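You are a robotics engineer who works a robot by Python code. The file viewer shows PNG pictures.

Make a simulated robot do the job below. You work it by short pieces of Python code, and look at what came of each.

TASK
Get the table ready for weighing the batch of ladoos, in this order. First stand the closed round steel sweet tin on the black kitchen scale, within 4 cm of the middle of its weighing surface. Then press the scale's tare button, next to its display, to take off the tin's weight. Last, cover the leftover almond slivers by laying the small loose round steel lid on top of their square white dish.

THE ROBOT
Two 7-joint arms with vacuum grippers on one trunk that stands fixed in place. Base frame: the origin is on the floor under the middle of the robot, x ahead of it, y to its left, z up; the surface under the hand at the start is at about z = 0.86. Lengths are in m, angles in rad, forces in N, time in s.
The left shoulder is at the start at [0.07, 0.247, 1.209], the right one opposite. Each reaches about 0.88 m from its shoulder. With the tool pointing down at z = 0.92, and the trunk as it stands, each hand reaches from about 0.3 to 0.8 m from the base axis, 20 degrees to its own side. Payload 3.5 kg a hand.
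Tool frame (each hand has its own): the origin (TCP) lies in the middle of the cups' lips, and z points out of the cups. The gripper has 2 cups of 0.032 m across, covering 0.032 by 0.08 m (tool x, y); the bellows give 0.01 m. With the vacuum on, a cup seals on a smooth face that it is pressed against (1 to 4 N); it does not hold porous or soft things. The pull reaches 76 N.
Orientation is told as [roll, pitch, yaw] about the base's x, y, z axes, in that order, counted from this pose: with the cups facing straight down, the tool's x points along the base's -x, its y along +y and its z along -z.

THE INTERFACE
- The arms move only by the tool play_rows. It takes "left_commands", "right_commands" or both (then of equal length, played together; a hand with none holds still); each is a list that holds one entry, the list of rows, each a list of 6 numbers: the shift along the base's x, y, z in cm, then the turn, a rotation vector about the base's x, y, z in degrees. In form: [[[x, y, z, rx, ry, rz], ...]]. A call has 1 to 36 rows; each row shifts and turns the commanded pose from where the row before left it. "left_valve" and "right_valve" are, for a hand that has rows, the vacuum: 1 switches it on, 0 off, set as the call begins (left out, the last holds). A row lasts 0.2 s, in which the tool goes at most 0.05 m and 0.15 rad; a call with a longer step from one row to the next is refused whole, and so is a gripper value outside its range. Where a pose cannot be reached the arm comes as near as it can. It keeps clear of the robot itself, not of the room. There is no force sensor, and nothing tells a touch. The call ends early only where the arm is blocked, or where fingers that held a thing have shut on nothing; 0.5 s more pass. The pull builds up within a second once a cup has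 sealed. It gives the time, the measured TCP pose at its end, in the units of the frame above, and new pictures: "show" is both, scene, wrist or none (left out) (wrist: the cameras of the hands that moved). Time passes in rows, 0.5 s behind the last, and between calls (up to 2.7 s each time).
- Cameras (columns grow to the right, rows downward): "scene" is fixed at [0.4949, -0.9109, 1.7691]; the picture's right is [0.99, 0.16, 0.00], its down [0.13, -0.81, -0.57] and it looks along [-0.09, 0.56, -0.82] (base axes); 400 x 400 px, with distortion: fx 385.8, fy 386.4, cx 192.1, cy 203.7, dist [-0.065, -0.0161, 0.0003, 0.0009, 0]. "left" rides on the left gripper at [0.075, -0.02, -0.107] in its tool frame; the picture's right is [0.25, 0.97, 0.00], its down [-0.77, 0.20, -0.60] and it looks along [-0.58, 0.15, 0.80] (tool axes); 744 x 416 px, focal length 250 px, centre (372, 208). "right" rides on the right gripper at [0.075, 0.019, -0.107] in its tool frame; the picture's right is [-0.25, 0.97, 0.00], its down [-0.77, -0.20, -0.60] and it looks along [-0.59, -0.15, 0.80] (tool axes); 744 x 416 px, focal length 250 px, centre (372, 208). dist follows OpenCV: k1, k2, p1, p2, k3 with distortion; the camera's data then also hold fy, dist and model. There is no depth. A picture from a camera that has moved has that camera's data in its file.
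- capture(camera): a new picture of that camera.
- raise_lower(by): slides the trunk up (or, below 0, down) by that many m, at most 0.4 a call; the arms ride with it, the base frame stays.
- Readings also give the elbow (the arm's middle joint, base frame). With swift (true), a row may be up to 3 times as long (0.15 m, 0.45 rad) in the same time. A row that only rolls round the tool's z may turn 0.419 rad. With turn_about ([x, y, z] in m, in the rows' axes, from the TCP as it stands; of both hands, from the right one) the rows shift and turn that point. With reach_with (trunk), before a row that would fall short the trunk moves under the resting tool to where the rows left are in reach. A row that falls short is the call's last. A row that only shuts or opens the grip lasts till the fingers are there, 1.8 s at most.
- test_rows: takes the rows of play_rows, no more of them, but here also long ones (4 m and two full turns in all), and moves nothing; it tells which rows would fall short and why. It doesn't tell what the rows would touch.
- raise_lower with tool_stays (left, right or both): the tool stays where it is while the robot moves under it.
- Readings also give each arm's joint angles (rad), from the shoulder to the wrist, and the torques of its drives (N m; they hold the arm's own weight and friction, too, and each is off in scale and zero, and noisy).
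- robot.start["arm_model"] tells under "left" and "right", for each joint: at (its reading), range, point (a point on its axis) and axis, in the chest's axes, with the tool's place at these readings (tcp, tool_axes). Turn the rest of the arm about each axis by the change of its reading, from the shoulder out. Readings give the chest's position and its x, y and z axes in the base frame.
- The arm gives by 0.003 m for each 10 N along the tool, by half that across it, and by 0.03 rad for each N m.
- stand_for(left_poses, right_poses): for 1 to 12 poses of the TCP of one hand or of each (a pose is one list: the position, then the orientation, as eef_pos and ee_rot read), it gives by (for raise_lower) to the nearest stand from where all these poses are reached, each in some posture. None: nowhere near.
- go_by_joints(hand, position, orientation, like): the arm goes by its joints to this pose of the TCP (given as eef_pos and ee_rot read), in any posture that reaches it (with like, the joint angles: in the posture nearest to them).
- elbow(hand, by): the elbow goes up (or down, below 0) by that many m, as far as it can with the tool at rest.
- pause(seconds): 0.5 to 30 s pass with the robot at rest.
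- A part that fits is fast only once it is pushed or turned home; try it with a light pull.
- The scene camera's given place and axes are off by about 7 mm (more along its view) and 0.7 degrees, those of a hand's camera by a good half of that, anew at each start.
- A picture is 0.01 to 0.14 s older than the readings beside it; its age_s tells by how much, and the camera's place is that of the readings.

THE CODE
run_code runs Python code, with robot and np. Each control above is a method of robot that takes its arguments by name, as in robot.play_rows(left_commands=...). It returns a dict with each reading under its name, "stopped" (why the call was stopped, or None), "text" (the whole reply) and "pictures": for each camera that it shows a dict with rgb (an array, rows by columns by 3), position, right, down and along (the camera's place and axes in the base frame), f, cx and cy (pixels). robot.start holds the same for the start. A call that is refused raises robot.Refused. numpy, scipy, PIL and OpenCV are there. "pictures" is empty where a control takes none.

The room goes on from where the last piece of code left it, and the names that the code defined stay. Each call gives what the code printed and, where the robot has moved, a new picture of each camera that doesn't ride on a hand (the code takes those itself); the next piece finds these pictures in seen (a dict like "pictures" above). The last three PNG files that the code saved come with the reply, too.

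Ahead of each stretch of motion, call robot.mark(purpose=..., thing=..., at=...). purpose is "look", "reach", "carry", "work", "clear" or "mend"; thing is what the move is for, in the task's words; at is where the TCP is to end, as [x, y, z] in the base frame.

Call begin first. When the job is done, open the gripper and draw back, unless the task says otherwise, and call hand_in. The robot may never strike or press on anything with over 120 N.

Request:
begin()

```text
The code runs in /workdir/runs/start0.
time: 0.0
left_eef_pos: [0.5657, 0.3737, 1.1224]
left_ee_rot: [0.001, 0.001, 0.0]
left_joint angles: [2.527, 0.412, 0.248, 1.567, 0.766, -0.848, -0.653]
left_joint torques: [16.66, -4.36, 4.26, -6.9, -0.08, 0.01, 0.25]
left_elbow: [0.2861, 0.3816, 1.4587]
right_eef_pos: [0.3853, -0.5056, 1.1689]
right_ee_rot: [-0.003, 0.001, -0.002]
right_joint angles: [2.686, -0.023, -1.016, 1.955, -0.618, -0.852, -0.471]
right_joint torques: [12.84, -6.64, -2.12, -5.66, 0.08, 0.03, -0.1]
right_elbow: [0.2428, -0.2659, 1.5243]
trunk travel left (down, up): [-0.705, 0.135]
chest position: [0.0, 0.0008, 1.2094]
chest axes: [[1.0, 0.0002, -0.0001], [-0.0002, 1.0, 0.0], [0.0001, 0.0, 1.0]]
at 0 s; pictures: scene
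```

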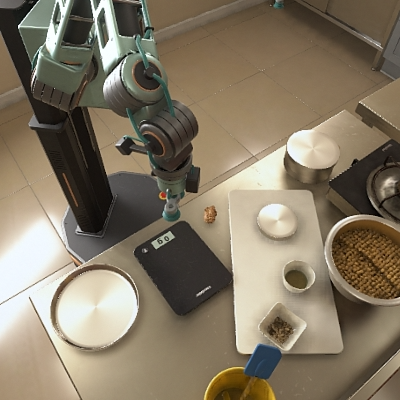

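```python
from PIL import Image
import cv2
print(robot.start.keys())
print(robot.start['text'])
print(robot.start['arm_model'])
P={}
for c in ['scene','left','right']:
    r=robot.capture(camera=c)
    p=r['pictures'][c]; P[c]=p
    print(c,{k:v for k,v in p.items() if k!='rgb'})
    im=Image.fromarray(p['rgb'])
    s=3 if c=='scene' else 2
    im.resize((im.width*s,im.height*s),Image.LANCZOS).save(c+'.png')
```

```text
dict_keys(['stopped', 'text', 'time', 'left_eef_pos', 'left_ee_rot', 'left_joint angles', 'left_joint torques', 'left_elbow', 'right_eef_pos', 'right_ee_rot', 'right_joint angles', 'right_joint torques', 'right_elbow', 'trunk travel left (down, up)', 'chest position', 'chest axes', 'pictures', 'arm_model'])
time: 0.0
left_eef_pos: [0.5657, 0.3737, 1.1224]
left_ee_rot: [0.001, 0.001, 0.0]
left_joint angles: [2.527, 0.412, 0.248, 1.567, 0.766, -0.848, -0.653]
left_joint torques: [16.66, -4.36, 4.26, -6.9, -0.08, 0.01, 0.25]
left_elbow: [0.2861, 0.3816, 1.4587]
right_eef_pos: [0.3853, -0.5056, 1.1689]
right_ee_rot: [-0.003, 0.001, -0.002]
right_joint angles: [2.686, -0.023, -1.016, 1.955, -0.618, -0.852, -0.471]
right_joint torques: [12.84, -6.64, -2.12, -5.66, 0.08, 0.03, -0.1]
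right_elbow: [0.2428, -0.2659, 1.5243]
trunk travel left (down, up): [-0.705, 0.135]
chest position: [0.0, 0.0008, 1.2094]
chest axes: [[1.0, 0.0002, -0.0001], [-0.0002, 1.0, 0.0], [0.0001, 0.0, 1.0]]
{'left': {'at': [2.52706, 0.41155, 0.24801, 1.56696, 0.76655, -0.8491, -0.65188], 'range': [[-1.15192, 2.96706], [-0.40143, 2.56563], [-2.56563, 2.56563], [0.03491, 2.51327], [-1.46608, 1.46608], [-2.00713, 2.00713], [-3.00197, 3.00197]], 'point': [[0.0698, 0.1742, 0.0001], [0.0698, 0.2467, 0.0001], [0.1264, 0.2896, 0.0803], [0.2849, 0.3826, 0.2527], [0.5191, 0.3379, 0.1543], [0.5655, 0.3733, 0.1029], [0.5655, 0.3733, 0.0479]], 'axis': [[0.0, -1.0, 0.0], [-0.8171, 0.0, 0.5764], [-0.5283, -0.4001, -0.7489], [-0.023, 0.8885, -0.4584], [0.5251, 0.4009, 0.7507], [0.6067, -0.7949, 0.0001], [-0.0001, 0.0, 1.0]], 'slides': [False, False, False, False, False, False, False], 'tcp': [0.5655, 0.3733, -0.0871], 'tool_axes': [[-1.0, 0.0, -0.0001], [0.0, 1.0, 0.0], [0.0001, 0.0, -1.0]]}, 'right': {'at': [2.68676, -0.02251, -1.01596, 1.95529, -0.61767, -0.85085, -0.47194], 'range': [[-1.15192, 2.96706], [-0.40143, 2.56563], [-2.56563, 2.56563], [0.03491, 2.51327], [-1.46608, 1.46608], [-2.00713, 2.00713], [-3.00197, 3.00197]], 'point': [[0.0698, -0.1742, 0.0001], [0.0698, -0.2467, 0.0001], [0.1169, -0.2443, 0.0963], [0.2417, -0.2651, 0.3143], [0.3321, -0.4782, 0.2006], [0.3841, -0.5049, 0.1494], [0.384, -0.5051, 0.0944]], 'axis': [[0.0, -1.0, 0.0], [0.8984, 0.0, -0.4392], [0.4391, 0.0225, 0.8982], [0.7584, 0.5266, -0.384], [-0.5877, 0.2978, -0.7523], [-0.4551, -0.8905, 0.003], [-0.0008, -0.0029, -1.0]], 'slides': [False, False, False, False, False, False, False], 'tcp': [0.3839, -0.5055, -0.0406], 'tool_axes': [[-1.0, 0.0004, 0.0008], [0.0004, 1.0, -0.0029], [-0.0008, -0.0029, -1.0]]}}
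scene {'position': array([ 0.4949, -0.9109,  1.7691]), 'right': array([0.9869, 0.1615, 0.    ]), 'down': array([ 0.1328, -0.8113, -0.5693]), 'along': array([-0.0919,  0.5619, -0.8221]), 'f': 385.8, 'cx': 192.1, 'cy': 203.7, 'fy': 386.4, 'dist': array([-0.065 , -0.0161,  0.0003,  0.0009,  0.    ]), 'model': 'radial', 'age_s': 0.105}
left {'position': array([0.4897, 0.3528, 1.2276]), 'right': array([-2.530e-01,  9.674e-01,  7.000e-04]), 'down': array([0.7715, 0.2014, 0.6036]), 'along': array([ 0.5838,  0.1533, -0.7974]), 'f': 250.0, 'cx': 372.0, 'cy': 208.0, 'age_s': 0.036}
right {'position': array([ 0.3103, -0.4851,  1.2747]), 'right': array([ 0.2533,  0.9673, -0.0013]), 'down': array([ 0.7721, -0.2014,  0.6029]), 'along': array([ 0.5829, -0.1537, -0.7978]), 'f': 250.0, 'cx': 372.0, 'cy': 208.0, 'age_s': 0.038}
at 0 s; pictures: scene.png, left.png, right.png
```

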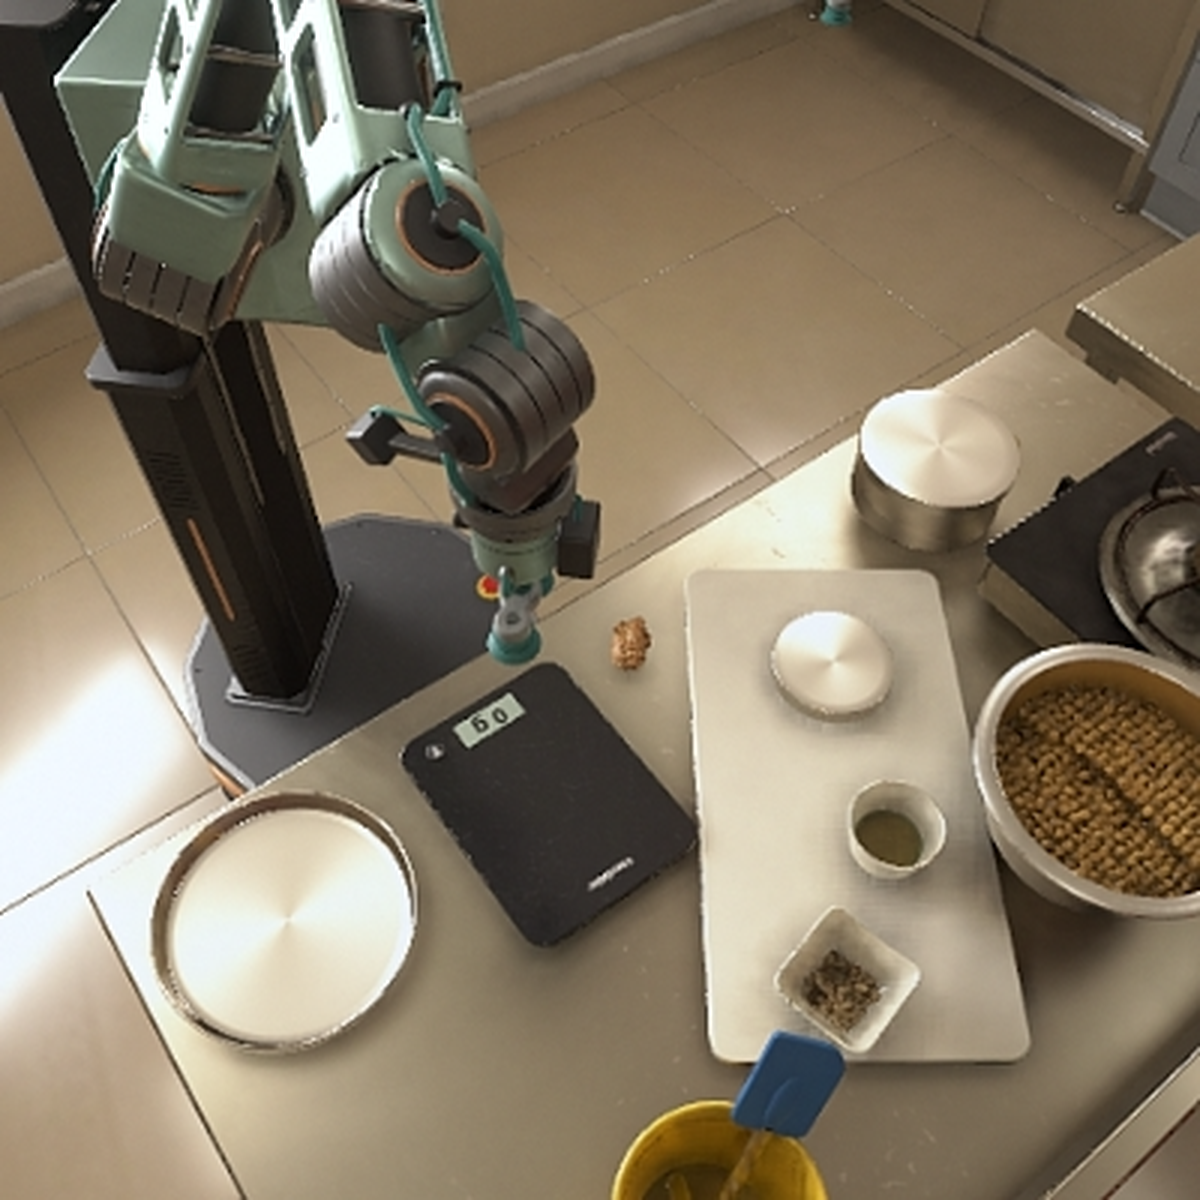

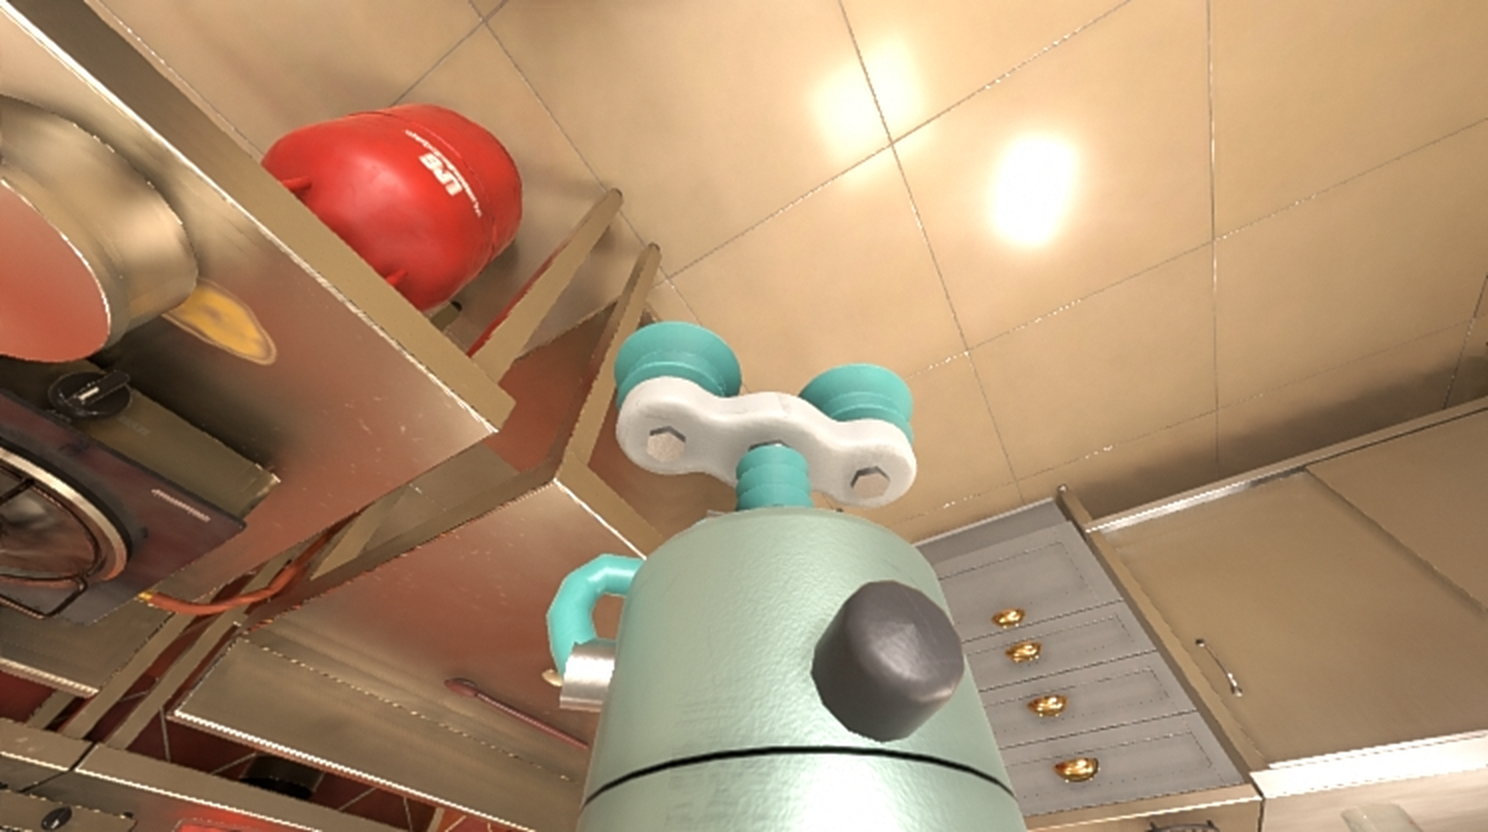

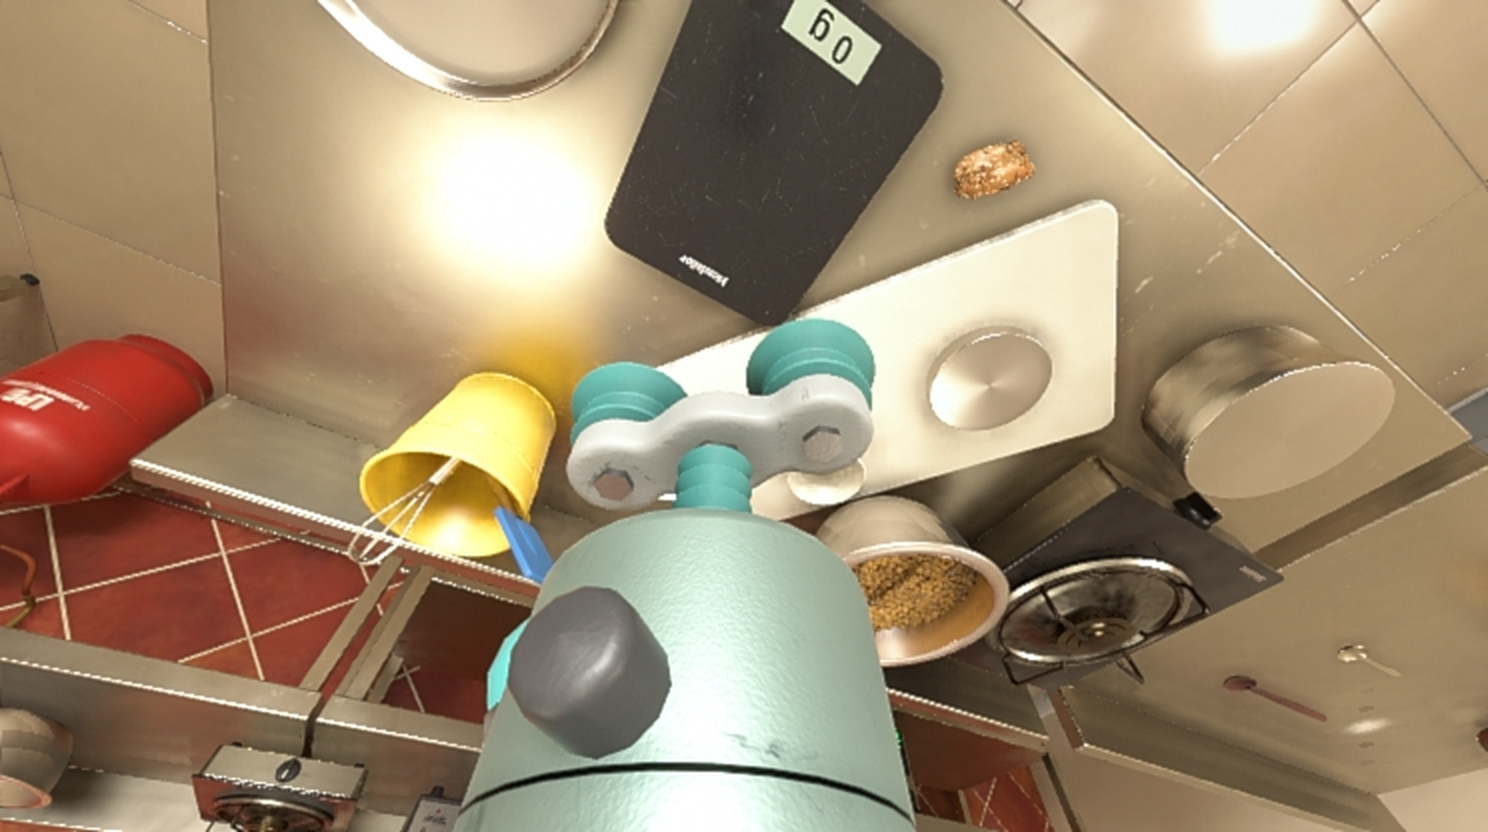

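```python
def ray(p,u,v):
    if 'dist' in p and p.get('dist') is not None:
        K=np.array([[p['f'],0,p['cx']],[0,p['fy'],p['cy']],[0,0,1.]])
        x,y=cv2.undistortPoints(np.array([[[u,v]]],float),K,np.array(p['dist']))[0,0]
    else:
        x,y=(u-p['cx'])/p['f'],(v-p['cy'])/p['f']
    d=np.array(p['along'])+x*np.array(p['right'])+y*np.array(p['down'])
    return np.array(p['position']),d/np.linalg.norm(d)
def onz(p,u,v,z):
    o,d=ray(p,u,v); return o+d*(z-o[2])/d[2]
def proj(p,X):
    X=np.atleast_2d(X)-np.array(p['position'])
    c=np.stack([X@p['right'],X@p['down'],X@p['along']],1)
    x=c[:,0]/c[:,2];y=c[:,1]/c[:,2]
    if 'dist' in p and p.get('dist') is not None:
        k1,k2,p1,p2,k3=p['dist'];r2=x*x+y*y;g=1+k1*r2+k2*r2*r2+k3*r2**3
        x,y=x*g+2*p1*x*y+p2*(r2+2*x*x),y*g+p1*(r2+2*y*y)+2*p2*x*y
    return np.stack([p['f']*x+p['cx'],p.get('fy',p['f'])*y+p['cy']],1)
def tri(*obs):
    A=np.zeros((3,3));b=np.zeros(3);R=[]
    for p,u,v in obs:
        o,d=ray(p,u,v);M=np.eye(3)-np.outer(d,d);A+=M;b+=M@o;R.append((o,M))
    X=np.linalg.solve(A,b)
    return X.round(4),[round(float(np.linalg.norm(M@(X-o))),4) for o,M in R]
from PIL import ImageDraw
def crop(p,box,s,name,pts=None,step=10):
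    im=Image.fromarray(p['rgb']).crop(box); im=im.resize((im.width*s,im.height*s),Image.BICUBIC)
    d=ImageDraw.Draw(im)
    for u in range(-(-box[0]//step)*step,box[2],step):
        x=(u-box[0]+.5)*s; d.line([(x,0),(x,8)],fill='red'); d.text((x+2,8),str(u),fill='red')
    for v in range(-(-box[1]//step)*step,box[3],step):
        y=(v-box[1]+.5)*s; d.line([(0,y),(8,y)],fill='red'); d.text((10,y-5),str(v),fill='red')
    if pts is not None:
        for u,v in pts:
            x=(u-box[0]+.5)*s;y=(v-box[1]+.5)*s; d.ellipse([x-1.5,y-1.5,x+1.5,y+1.5],fill='magenta')
    im.save(name)
S,L,R=P['scene'],P['left'],P['right']
crop(S,(120,200,245,325),8,'a.png')
crop(S,(240,115,360,255),8,'b.png')
crop(R,(440,130,720,280),5,'c.png')
def s3(u,v): return (S,(u+.5)/3-.5,(v+.5)/3-.5)
def r2(u,v): return (R,(u+.5)/2-.5,(v+.5)/2-.5)
print('lid c',tri(s3(833,661),r2(993,383)))
print('tin c',tri(s3(938,447),r2(1295,430)))
print('ginger',tri(s3(631,643),r2(993,170)))
print('logo',tri(s3(611,873),r2(704,270)))
print('disp',tri(s3(526,712),r2(860,84)),tri(s3(466,748),r2(782,28)),tri(s3(513,692),r2(881,46)))
print('table corner',tri(s3(1035,329),r2(1468,436),(L,248,215)))
print('board corner',tri(s3(690,574),r2(1112,204)))
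```

```text
lid c (array([ 0.6344, -0.3144,  0.8653]), [0.0046, 0.0046])
tin c (array([ 0.7271, -0.0581,  0.9044]), [0.001, 0.001])
ginger (array([ 0.4444, -0.3109,  0.8419]), [0.0066, 0.0066])
logo (array([ 0.4571, -0.553 ,  0.8697]), [0.0079, 0.0079])
disp (array([ 0.3601, -0.4113,  0.8633]), [0.007, 0.007]) (array([ 0.3166, -0.4588,  0.8731]), [0.0061, 0.0061]) (array([ 0.3438, -0.3953,  0.8666]), [0.0085, 0.0085])
table corner (array([0.8524, 0.1982, 0.8488]), [0.0091, 0.0029, 0.0065])
board corner (array([ 0.4938, -0.2162,  0.8399]), [0.0035, 0.0035])
at 0 s; pictures: a.png, b.png, c.png
```

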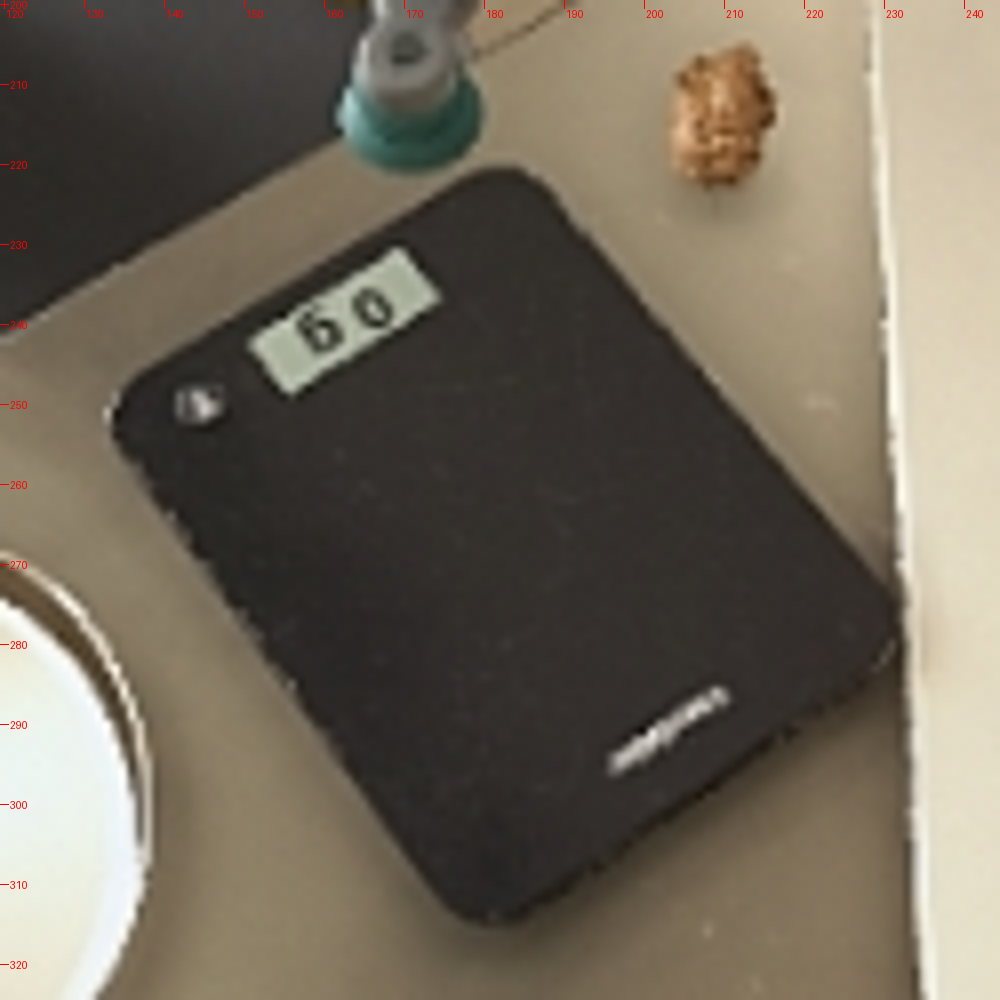

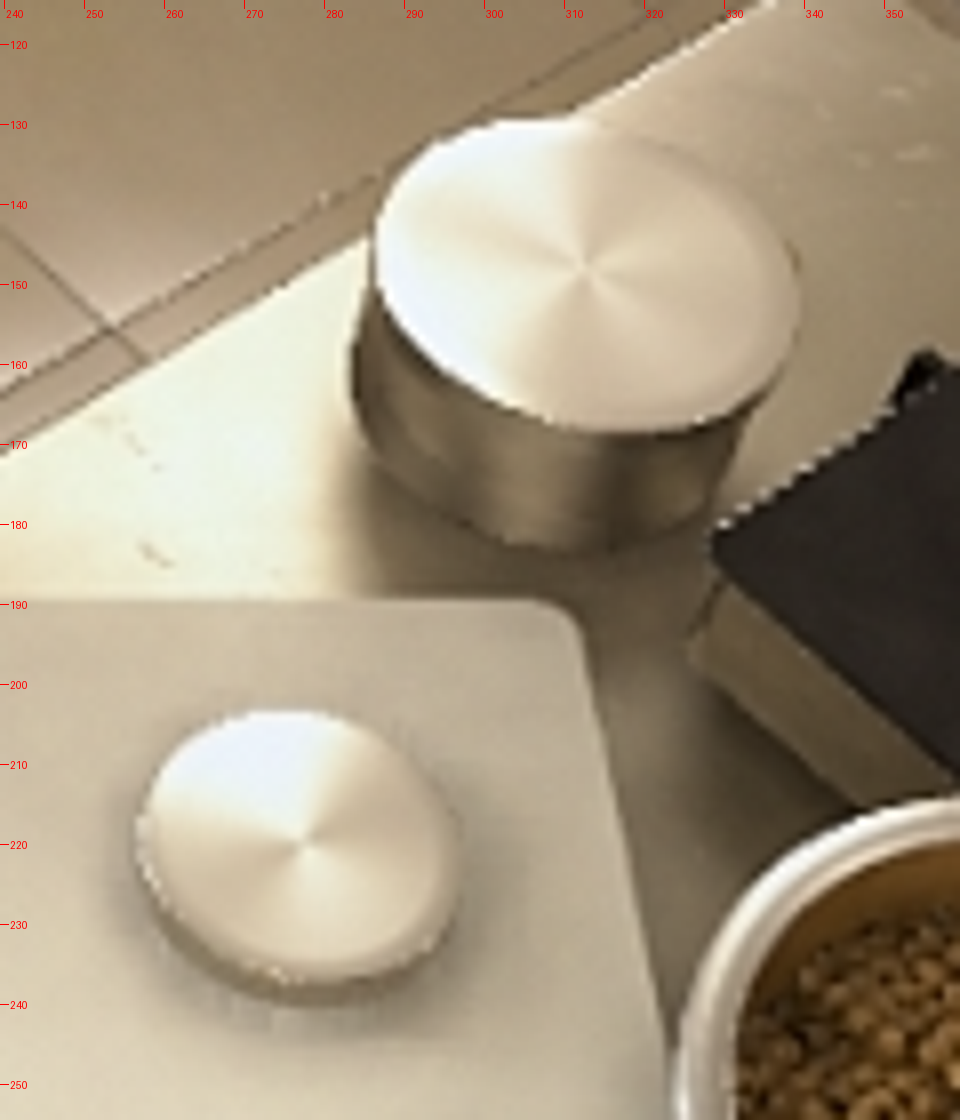

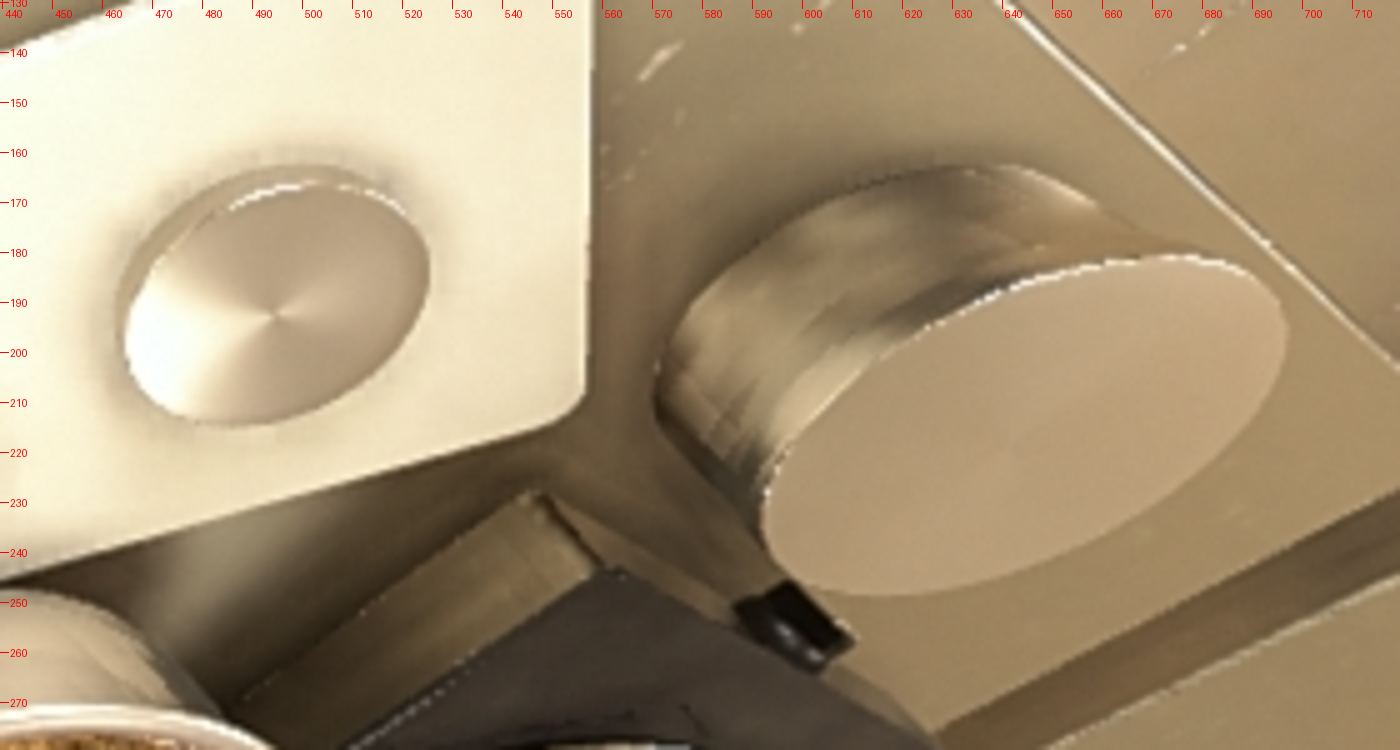

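```python
crop(S,(245,250,335,385),8,'a.png')
crop(R,(280,0,500,175),6,'b.png')
crop(L,(0,30,290,320),4,'c.png',step=20)
for z in (0.90,0.92,0.94):
    print(z,'tin',onz(S,312.5,148.3,z),onz(R,642,217,z), np.linalg.norm(onz(S,286,146,z)-onz(S,339.2,151,z)))
for z in (0.865,0.875,0.885):
    print(z,'lid',onz(S,277.2,220,z),onz(R,494.7,192.5,z),np.linalg.norm(onz(S,257,218,z)-onz(S,297,222,z)))
    print(' button',onz(S,144.3,249.8,z))
    print(' corners',[onz(S,*c,z).round(3) for c in [(130.5,250),(184,217.5),(234.5,279),(179,317)]])
for z in (.89,.91): print('dish',[onz(*s3(*c),z).round(3) for c in [(836,902),(924,973),(860,1057),(771,982)]])
```

```text
0.9 tin [ 0.72882308 -0.0534757   0.9       ] [ 0.73645079 -0.0592027   0.9       ] 0.16291379881137952
0.92 tin [ 0.72343996 -0.07320701  0.92      ] [ 0.71370455 -0.08193541  0.92      ] 0.15916477571135912
0.94 tin [ 0.71805685 -0.09293833  0.94      ] [ 0.69095832 -0.10466812  0.94      ] 0.15541575261133905
0.865 lid [ 0.63593409 -0.30903131  0.865     ] [ 0.63349897 -0.32160699  0.865     ] 0.11090587592903568
 button [ 0.29320714 -0.4590784   0.865     ]
 corners [array([ 0.257, -0.466,  0.865]), array([ 0.379, -0.343,  0.865]), array([ 0.536, -0.503,  0.865]), array([ 0.416, -0.621,  0.865])]
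0.875 lid [ 0.63437415 -0.31568841  0.875     ] [ 0.6256103  -0.32559755  0.875     ] 0.10967917671513203
 button [ 0.29543801 -0.46407587  0.875     ]
 corners [array([ 0.26 , -0.471,  0.875]), array([ 0.38 , -0.349,  0.875]), array([ 0.536, -0.507,  0.875]), array([ 0.417, -0.624,  0.875])]
0.885 lid [ 0.63281421 -0.32234552  0.885     ] [ 0.61772162 -0.3295881   0.885     ] 0.10845247750122824
 button [ 0.29766888 -0.46907335  0.885     ]
 corners [array([ 0.263, -0.476,  0.885]), array([ 0.382, -0.355,  0.885]), array([ 0.535, -0.512,  0.885]), array([ 0.418, -0.628,  0.885])]
dish [array([ 0.644, -0.552,  0.89 ]), array([ 0.714, -0.599,  0.89 ]), array([ 0.667, -0.67 ,  0.89 ]), array([ 0.597, -0.624,  0.89 ])]
dish [array([ 0.64, -0.56,  0.91]), array([ 0.709, -0.606,  0.91 ]), array([ 0.663, -0.675,  0.91 ]), array([ 0.595, -0.631,  0.91 ])]
at 0 s; pictures: a.png, b.png, c.png
```

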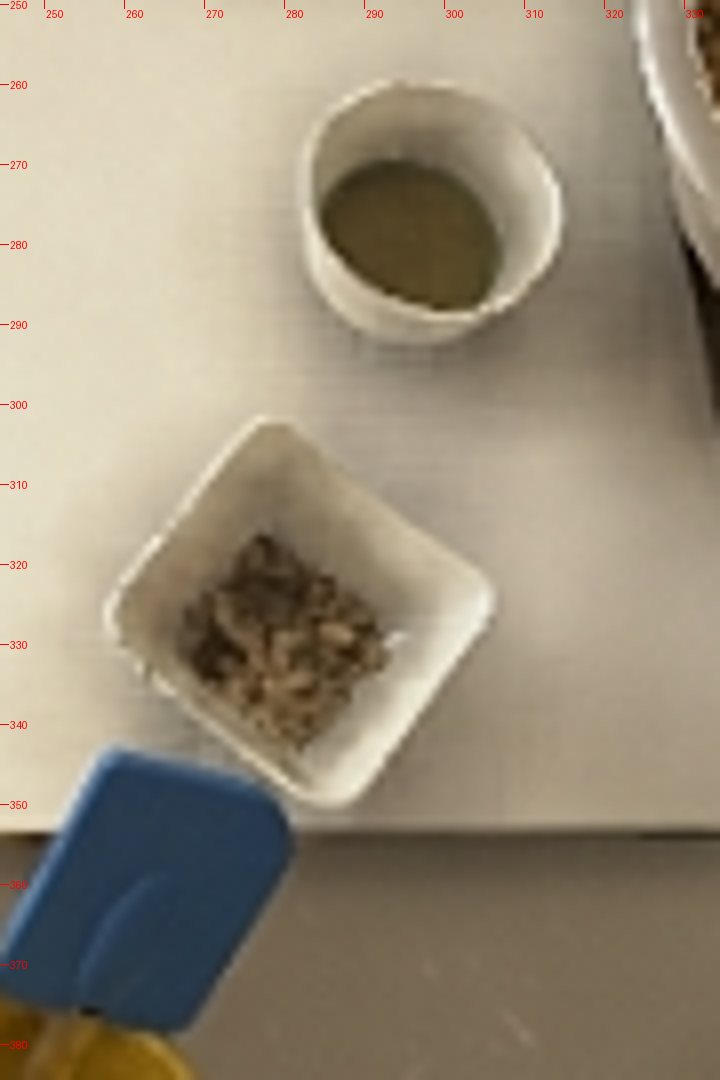

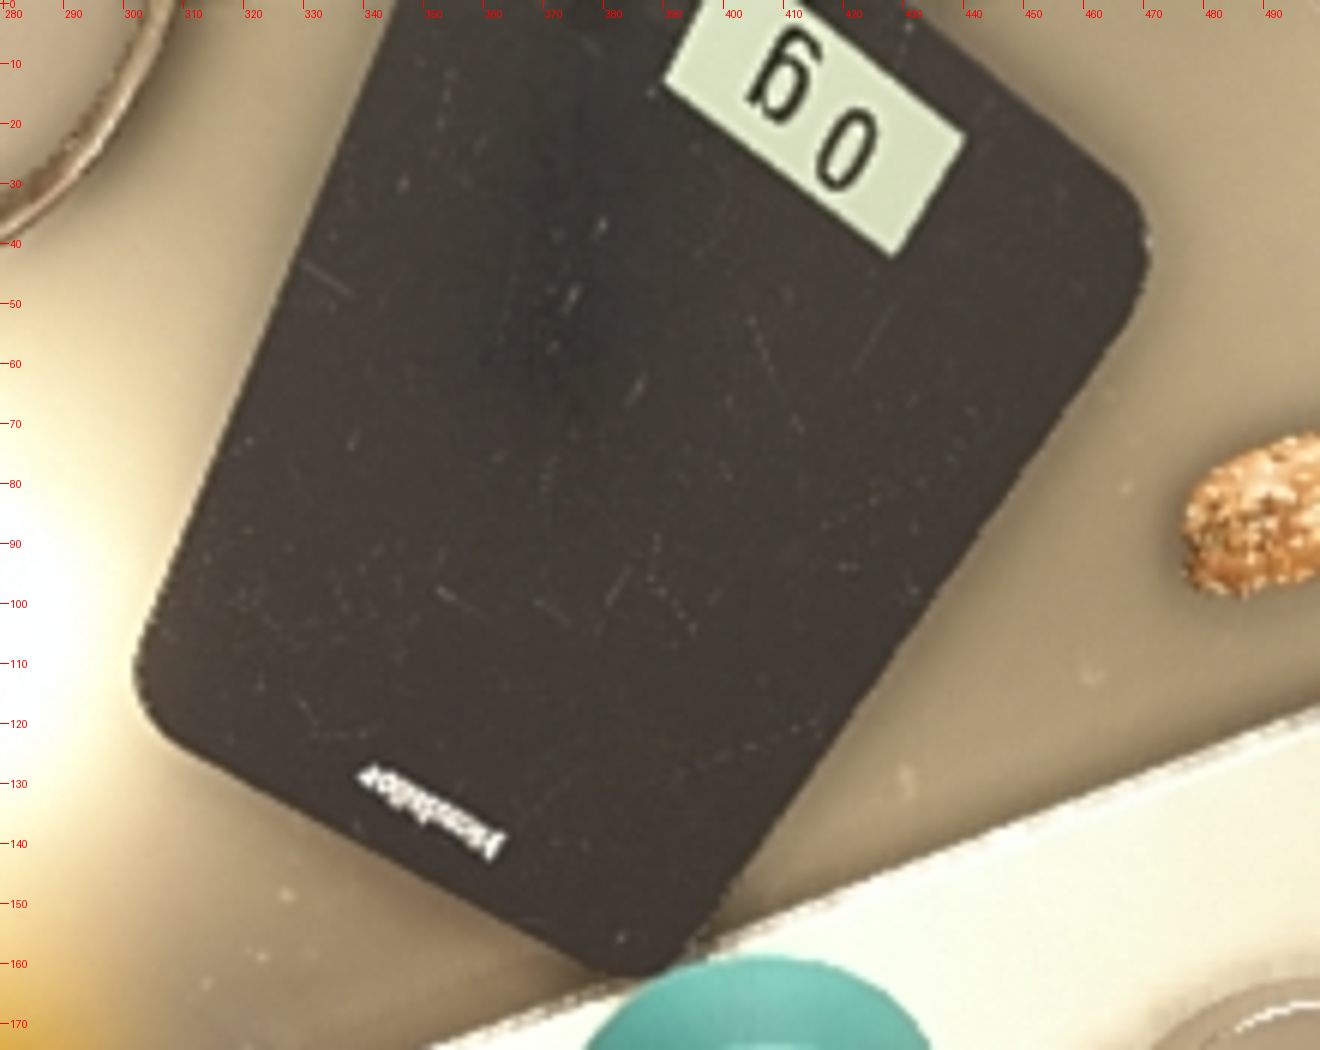

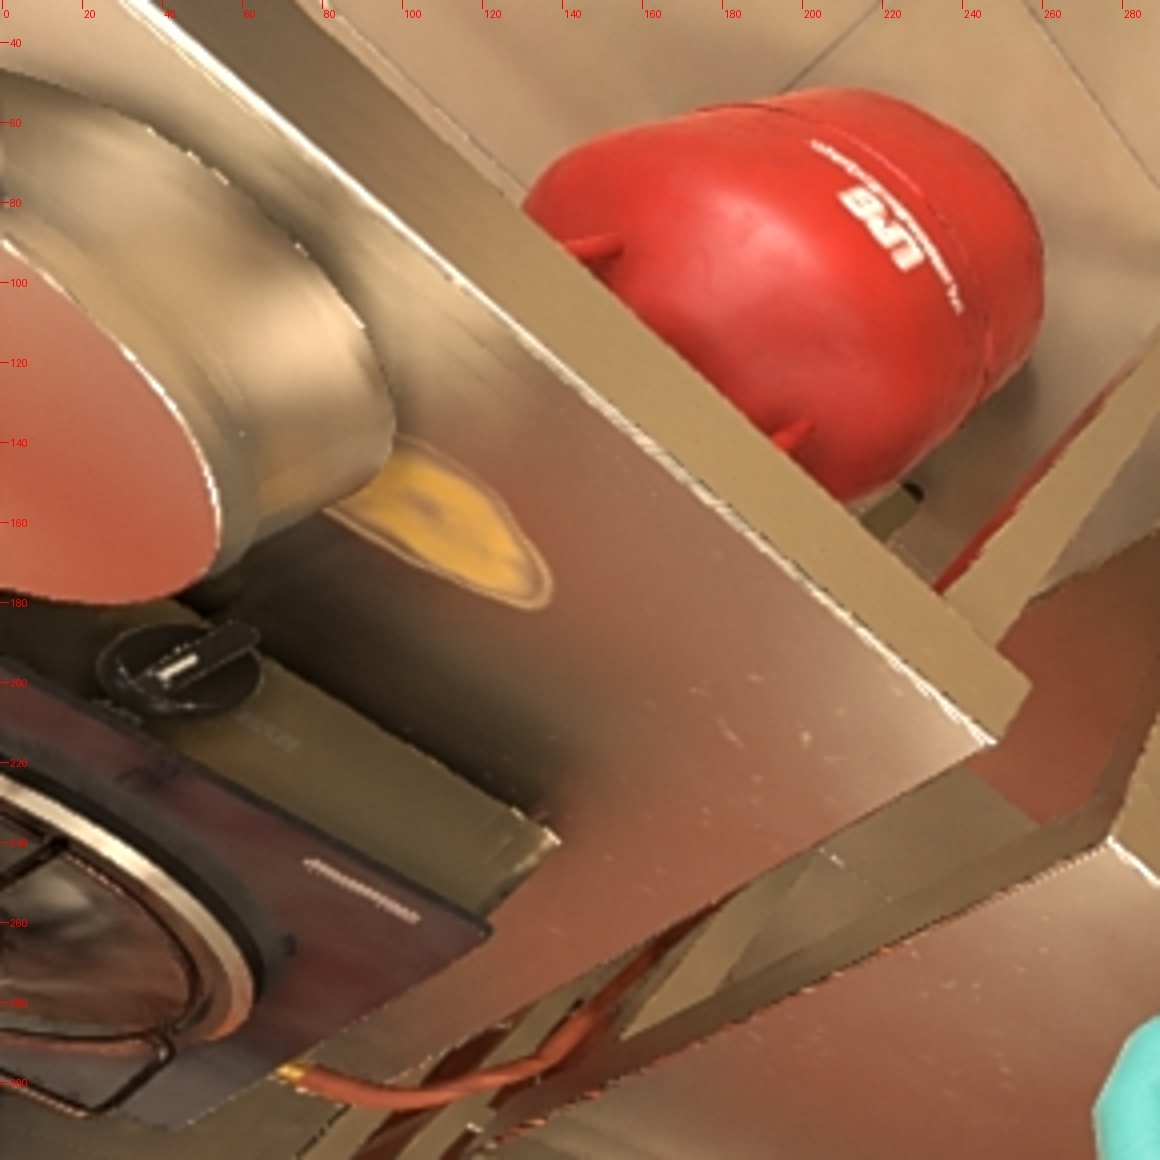

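```python
from scipy.spatial.transform import Rotation as Rot
poses=[[0.718,-0.08,0.92,0,0,0.35],[0.718,-0.08,1.03,0,0,0.35],[0.412,-0.503,0.94,0,0,0.8],[0.278,-0.447,0.87,0,0,0.8],[0.63,-0.32,0.87,0,0,0.4],[0.652,-0.618,0.91,0,0,0.0],[0.652,-0.618,1.0,0,0,0.0]]
print(robot.stand_for(right_poses=poses)['text'])
def prof(n):
    t=np.linspace(0,1,n+1); return 0.5-0.5*np.cos(np.pi*t)
def line_rows(d,dyaw=0,vmax=0.04,n=None):
    d=np.array(d,float)
    if n is None: n=max(2,int(np.ceil(np.linalg.norm(d)*1.571/vmax)),int(np.ceil(abs(dyaw)*1.571/7)))
    s=np.diff(prof(n))
    return [[*(100*d*k),0,0,dyaw*k] for k in s]
cur=np.array(robot.start['right_eef_pos'])
rows=line_rows(np.array([0.718,-0.08,1.02])-cur,20)
print(len(rows)); print(robot.test_rows(right_commands=[[list(map(float,r)) for r in rows]+[[0,0,-10,0,0,0],[0,0,10,0,0,0],[-30.6,-42.3,0,0,0,25],[0,0,-8,0,0,0],[0,0,4,0,0,0],[-13.4,5.6,0,0,0,0],[0,0,-11,0,0,0],[0,0,12,0,0,0],[35,12.7,0,0,0,-22],[0,0,-12,0,0,0],[0,0,10,0,0,0],[2.2,-30,0,0,0,-23],[0,0,-6,0,0,0]]])['text'])
```

```text
by: None
23
right hand would fall short: row 36 (row 36: the arm is stretched; short by 0.01 m and 0.0 rad; the last pose is in reach with the trunk moved by -0.05 m; with reach_with the robot looks for a place from which the rows are in reach)
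at 0 s; pictures: scene
```

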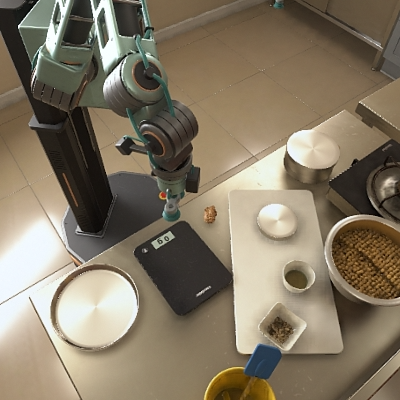

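```python
for p in poses: print(p,robot.stand_for(right_poses=[p])['text'])
for p in [[0.652,-0.618,0.91,0,0,y] for y in (-1,-.5,.5,1)]+[[0.66,-0.63,0.89,0,0,0],[0.66,-0.63,0.95,0,0,0],[0.67,-0.635,0.90,0,0,0]]: print(p,robot.stand_for(right_poses=[p])['text'])
```

```text
[0.718, -0.08, 0.92, 0, 0, 0.35] by: None
[0.718, -0.08, 1.03, 0, 0, 0.35] by: None
[0.412, -0.503, 0.94, 0, 0, 0.8] by: 0.0
[0.278, -0.447, 0.87, 0, 0, 0.8] by: 0.0
[0.63, -0.32, 0.87, 0, 0, 0.4] by: -0.1
[0.652, -0.618, 0.91, 0, 0, 0.0] by: None
[0.652, -0.618, 1.0, 0, 0, 0.0] by: None
[0.652, -0.618, 0.91, 0, 0, -1] by: None
[0.652, -0.618, 0.91, 0, 0, -0.5] by: None
[0.652, -0.618, 0.91, 0, 0, 0.5] by: None
[0.652, -0.618, 0.91, 0, 0, 1] by: None
[0.66, -0.63, 0.89, 0, 0, 0] by: None
[0.66, -0.63, 0.95, 0, 0, 0] by: None
[0.67, -0.635, 0.9, 0, 0, 0] by: None
at 0 s; pictures: scene
```

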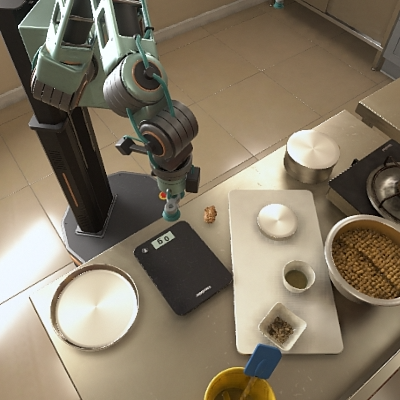

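```python
AM=robot.start['arm_model']['right']
def fk(q,AM=AM):
    Rm=np.eye(3);t=np.zeros(3);pts=[]
    for i in range(7):
        p=np.array(AM['point'][i]);a=np.array(AM['axis'][i]);a/=np.linalg.norm(a)
        pts.append(Rm@p+t)
        Ri=Rot.from_rotvec(a*(q[i]-AM['at'][i])).as_matrix()
        t=t+Rm@(p-Ri@p);Rm=Rm@Ri
    return Rm@np.array(AM['tcp'])+t,Rm,pts
for q4 in (0.035,0.1,0.2,0.3,0.4,0.5,0.6,0.8,1.0):
    q=list(AM['at']);q[3]=q4
    T,Rm,pts=fk(q);print(q4,np.linalg.norm(pts[5]-pts[1]))
sh=np.array([0.0698,-0.2459,1.2094])
for p in poses:
    w=np.array(p[:3])+[0,0,.19]-sh; print(p,np.linalg.norm(w[:2]).round(3),np.linalg.norm(w).round(3),np.degrees(np.arctan2(w[1],w[0])).round(1))
```

```text
0.035 0.6790923882465212
0.1 0.6803704977541312
0.2 0.6809439365834871
0.3 0.6798280709103091
0.4 0.677025752564801
0.5 0.6725441452966234
0.6 0.6663947112976921
0.8 0.6491595691432986
1.0 0.6254970071799084
[0.718, -0.08, 0.92, 0, 0, 0.35] 0.669 0.676 14.4
[0.718, -0.08, 1.03, 0, 0, 0.35] 0.669 0.669 14.4
[0.412, -0.503, 0.94, 0, 0, 0.8] 0.428 0.435 -36.9
[0.278, -0.447, 0.87, 0, 0, 0.8] 0.289 0.326 -44.0
[0.63, -0.32, 0.87, 0, 0, 0.4] 0.565 0.584 -7.5
[0.652, -0.618, 0.91, 0, 0, 0.0] 0.691 0.7 -32.6
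[0.652, -0.618, 1.0, 0, 0, 0.0] 0.691 0.691 -32.6
at 0 s; pictures: none, as the robot has not moved
```

```python
state={'pos':np.array(robot.start['right_eef_pos']),'yaw':0.0}
LOG=[]
def play(rows,valve=None,show='both'):
    kw=dict(right_commands=[[list(map(float,r)) for r in rows]])
    if show: kw['show']=show
    if valve is not None: kw['right_valve']=valve
    r=robot.play_rows(**kw)
    a=np.array(rows,float); state['pos']=state['pos']+a[:,:3].sum(0)/100; state['yaw']+=a[:,5].sum()
    print('\n'.join(l for l in r['text'].split('\n') if not l.startswith('left_')));print('cmd',state,'stopped',r['stopped']); LOG.append(r)
    return r
def big(p,name,s=2):
    im=Image.fromarray(p['rgb']);im.resize((im.width*s,im.height*s),Image.LANCZOS).save(name)
robot.mark(purpose='reach',thing='closed round steel sweet tin',at=[0.706,-0.083,0.925])
r=play(line_rows(np.array([0.706,-0.083,1.01])-state['pos'],15,vmax=0.048))
R1=r['pictures']['right'];S1=r['pictures']['scene'];big(R1,'a.png');big(S1,'b.png',3)
```

```text
time: 4.3
right_eef_pos: [0.704, -0.083, 1.0095]
right_ee_rot: [-0.007, 0.003, 0.262]
right_joint angles: [1.95, -0.26, -0.099, 0.792, -0.428, -1.117, 0.333]
right_joint torques: [25.03, 1.71, 0.8, -7.0, 0.14, 0.03, -0.13]
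right_elbow: [0.4021, -0.1579, 1.3077]
right joints allow a turn about the tool's z of: [3.84, -3.84]
trunk travel left (down, up): [-0.705, 0.135]
chest position: [0.0001, 0.0008, 1.2094]
chest axes: [[1.0, 0.0, -0.0002], [0.0, 1.0, 0.0], [0.0002, 0.0, 1.0]]
cmd {'pos': array([ 0.706, -0.083,  1.01 ]), 'yaw': np.float64(15.0)} stopped None
at 4 s; pictures: scene, a.png, b.png
```

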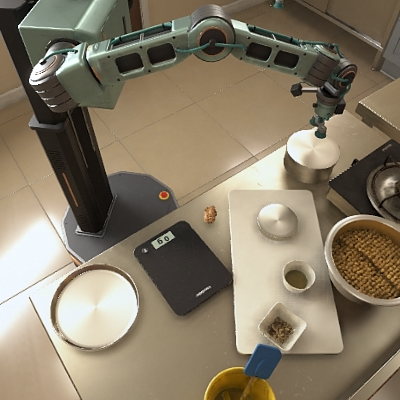

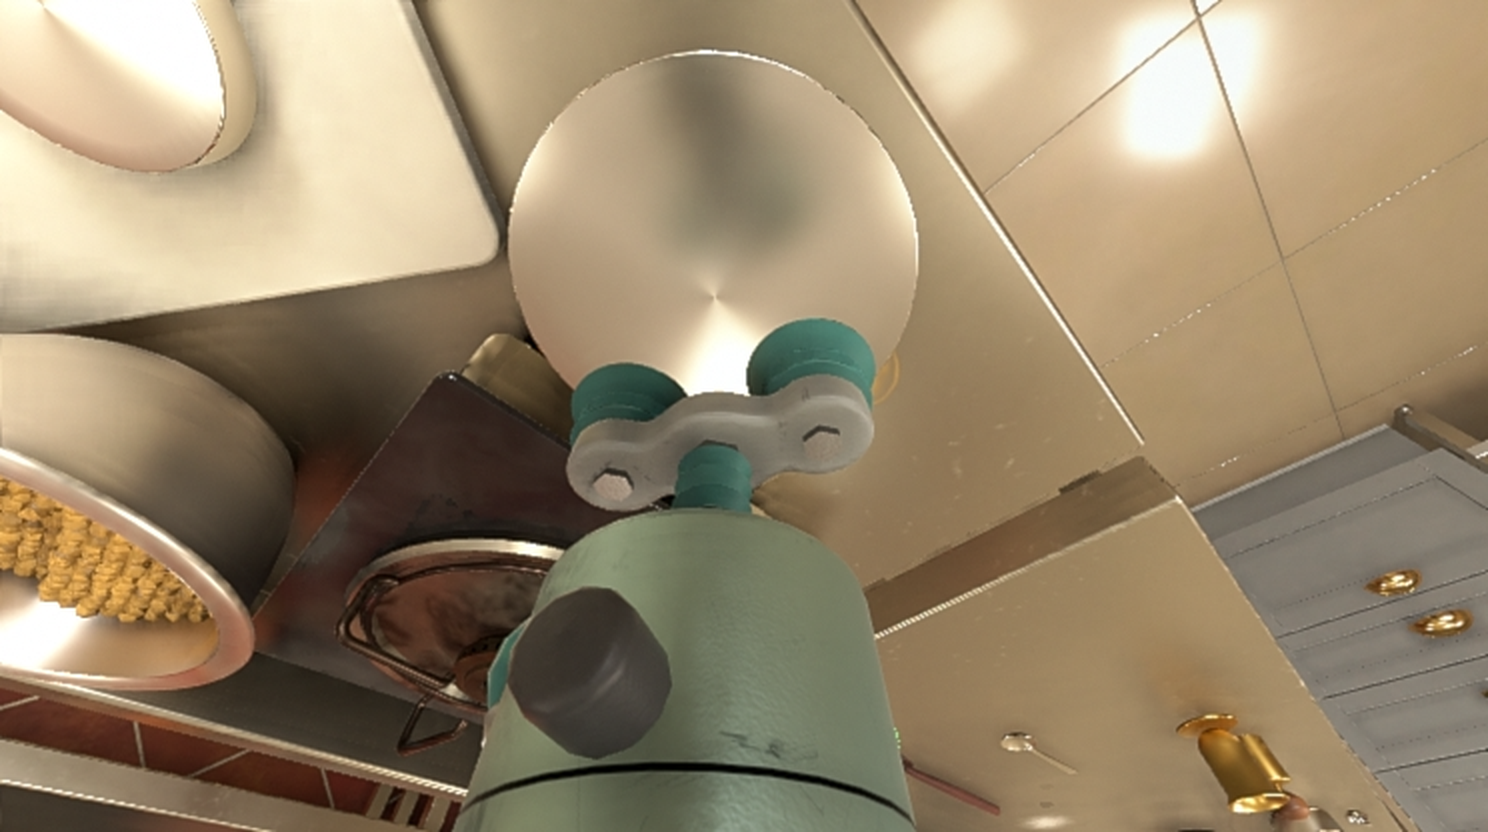

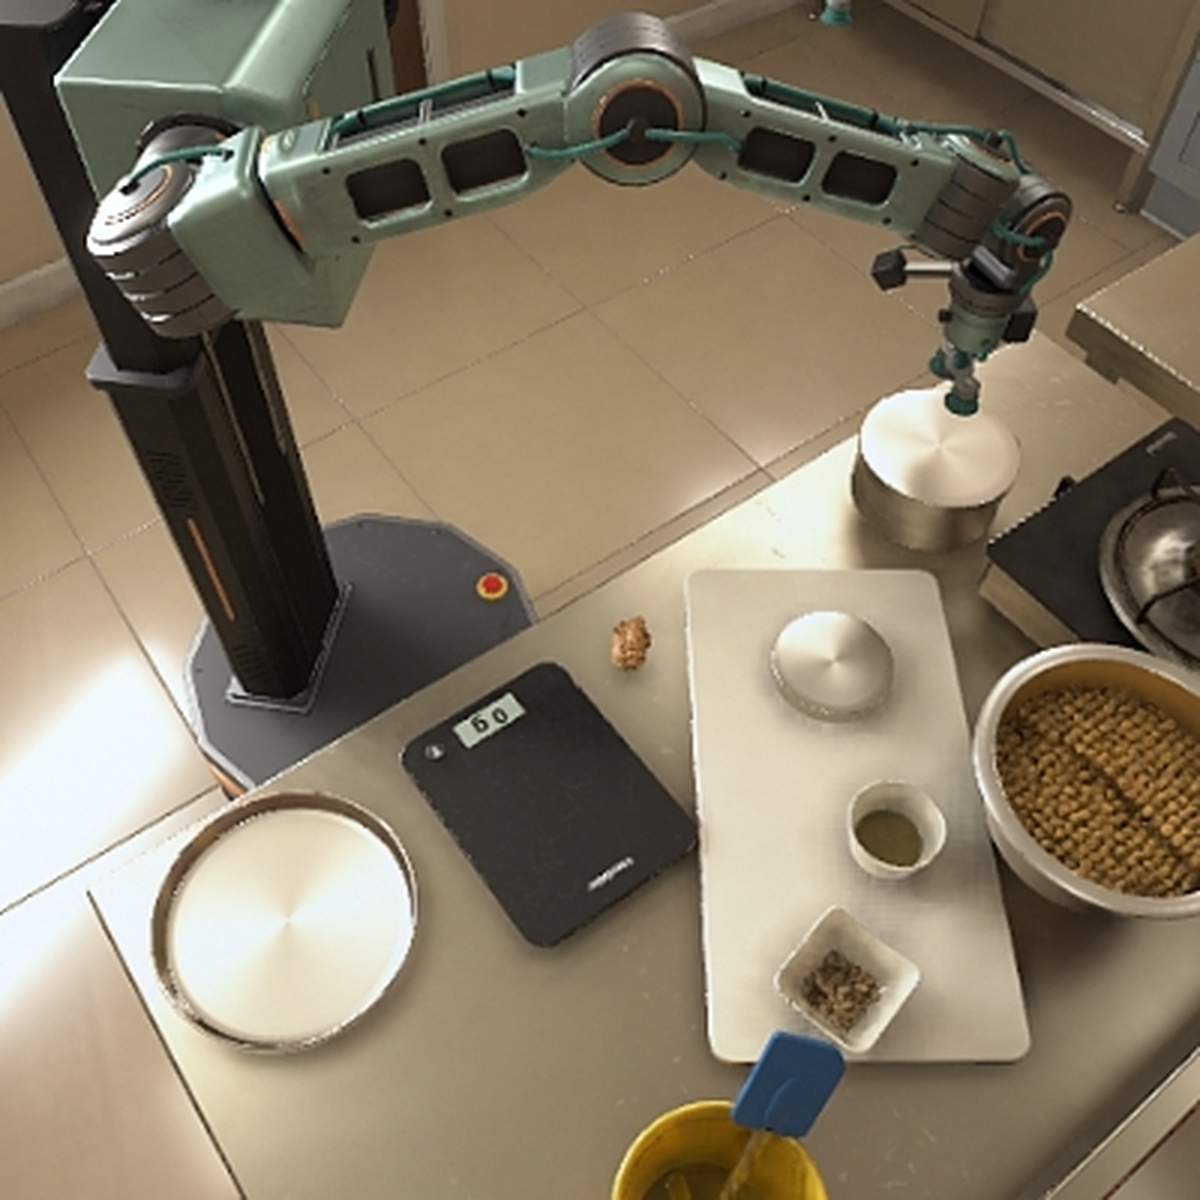

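```python
def toolR(r):
    return Rot.from_euler('xyz',r['right_ee_rot']).as_matrix()@np.diag([-1,1,-1.])
def cups(r,n=40):
    t=np.linspace(0,2*np.pi,n,endpoint=False)
    pts=np.concatenate([np.stack([.016*np.cos(t),s*.024+.016*np.sin(t),0*t],1) for s in (1,-1)])
    return pts@toolR(r).T+np.array(r['right_eef_pos'])
r1=r
crop(R1,(270,135,450,235),7,'a.png',proj(R1,cups(r1)))
im1=None
crop(S1,(295,105,345,155),14,'t1.png',proj(S1,cups(r1,20)))
crop(S,(145,180,195,230),14,'t2.png',proj(S,cups(robot.start,20)))
def hcat(names,out):
    ims=[Image.open(n) for n in names];W=sum(i.width for i in ims);H=max(i.height for i in ims)
    o=Image.new('RGB',(W,H));x=0
    for i in ims:o.paste(i,(x,0));x+=i.width
    o.save(out)
crop(R,(620,195,665,240),14,'t3.png')
a=np.array(Image.open('t3.png')).astype(float);a=np.clip((a-a.mean((0,1)))*8+128,0,255).astype('uint8');Image.fromarray(a).save('t3.png')
crop(R1,(0,0,50,50),14,'t4.png')
crop(R1,(270,135,450,235),7,'a.png',proj(R1,cups(r1)))
hcat(['t1.png','t2.png'],'b.png');hcat(['t3.png','t4.png'],'c.png')
print(tri((S,312.5,148.3),(R1,356.8,148)),tri((R,642,217),(R1,356.8,148)))
```

```text
(array([ 0.7126, -0.0932,  0.9369]), [0.0062, 0.0062]) (array([ 0.7064, -0.093 ,  0.9296]), [0.0029, 0.0029])
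at 4 s; pictures: a.png, b.png, c.png
```

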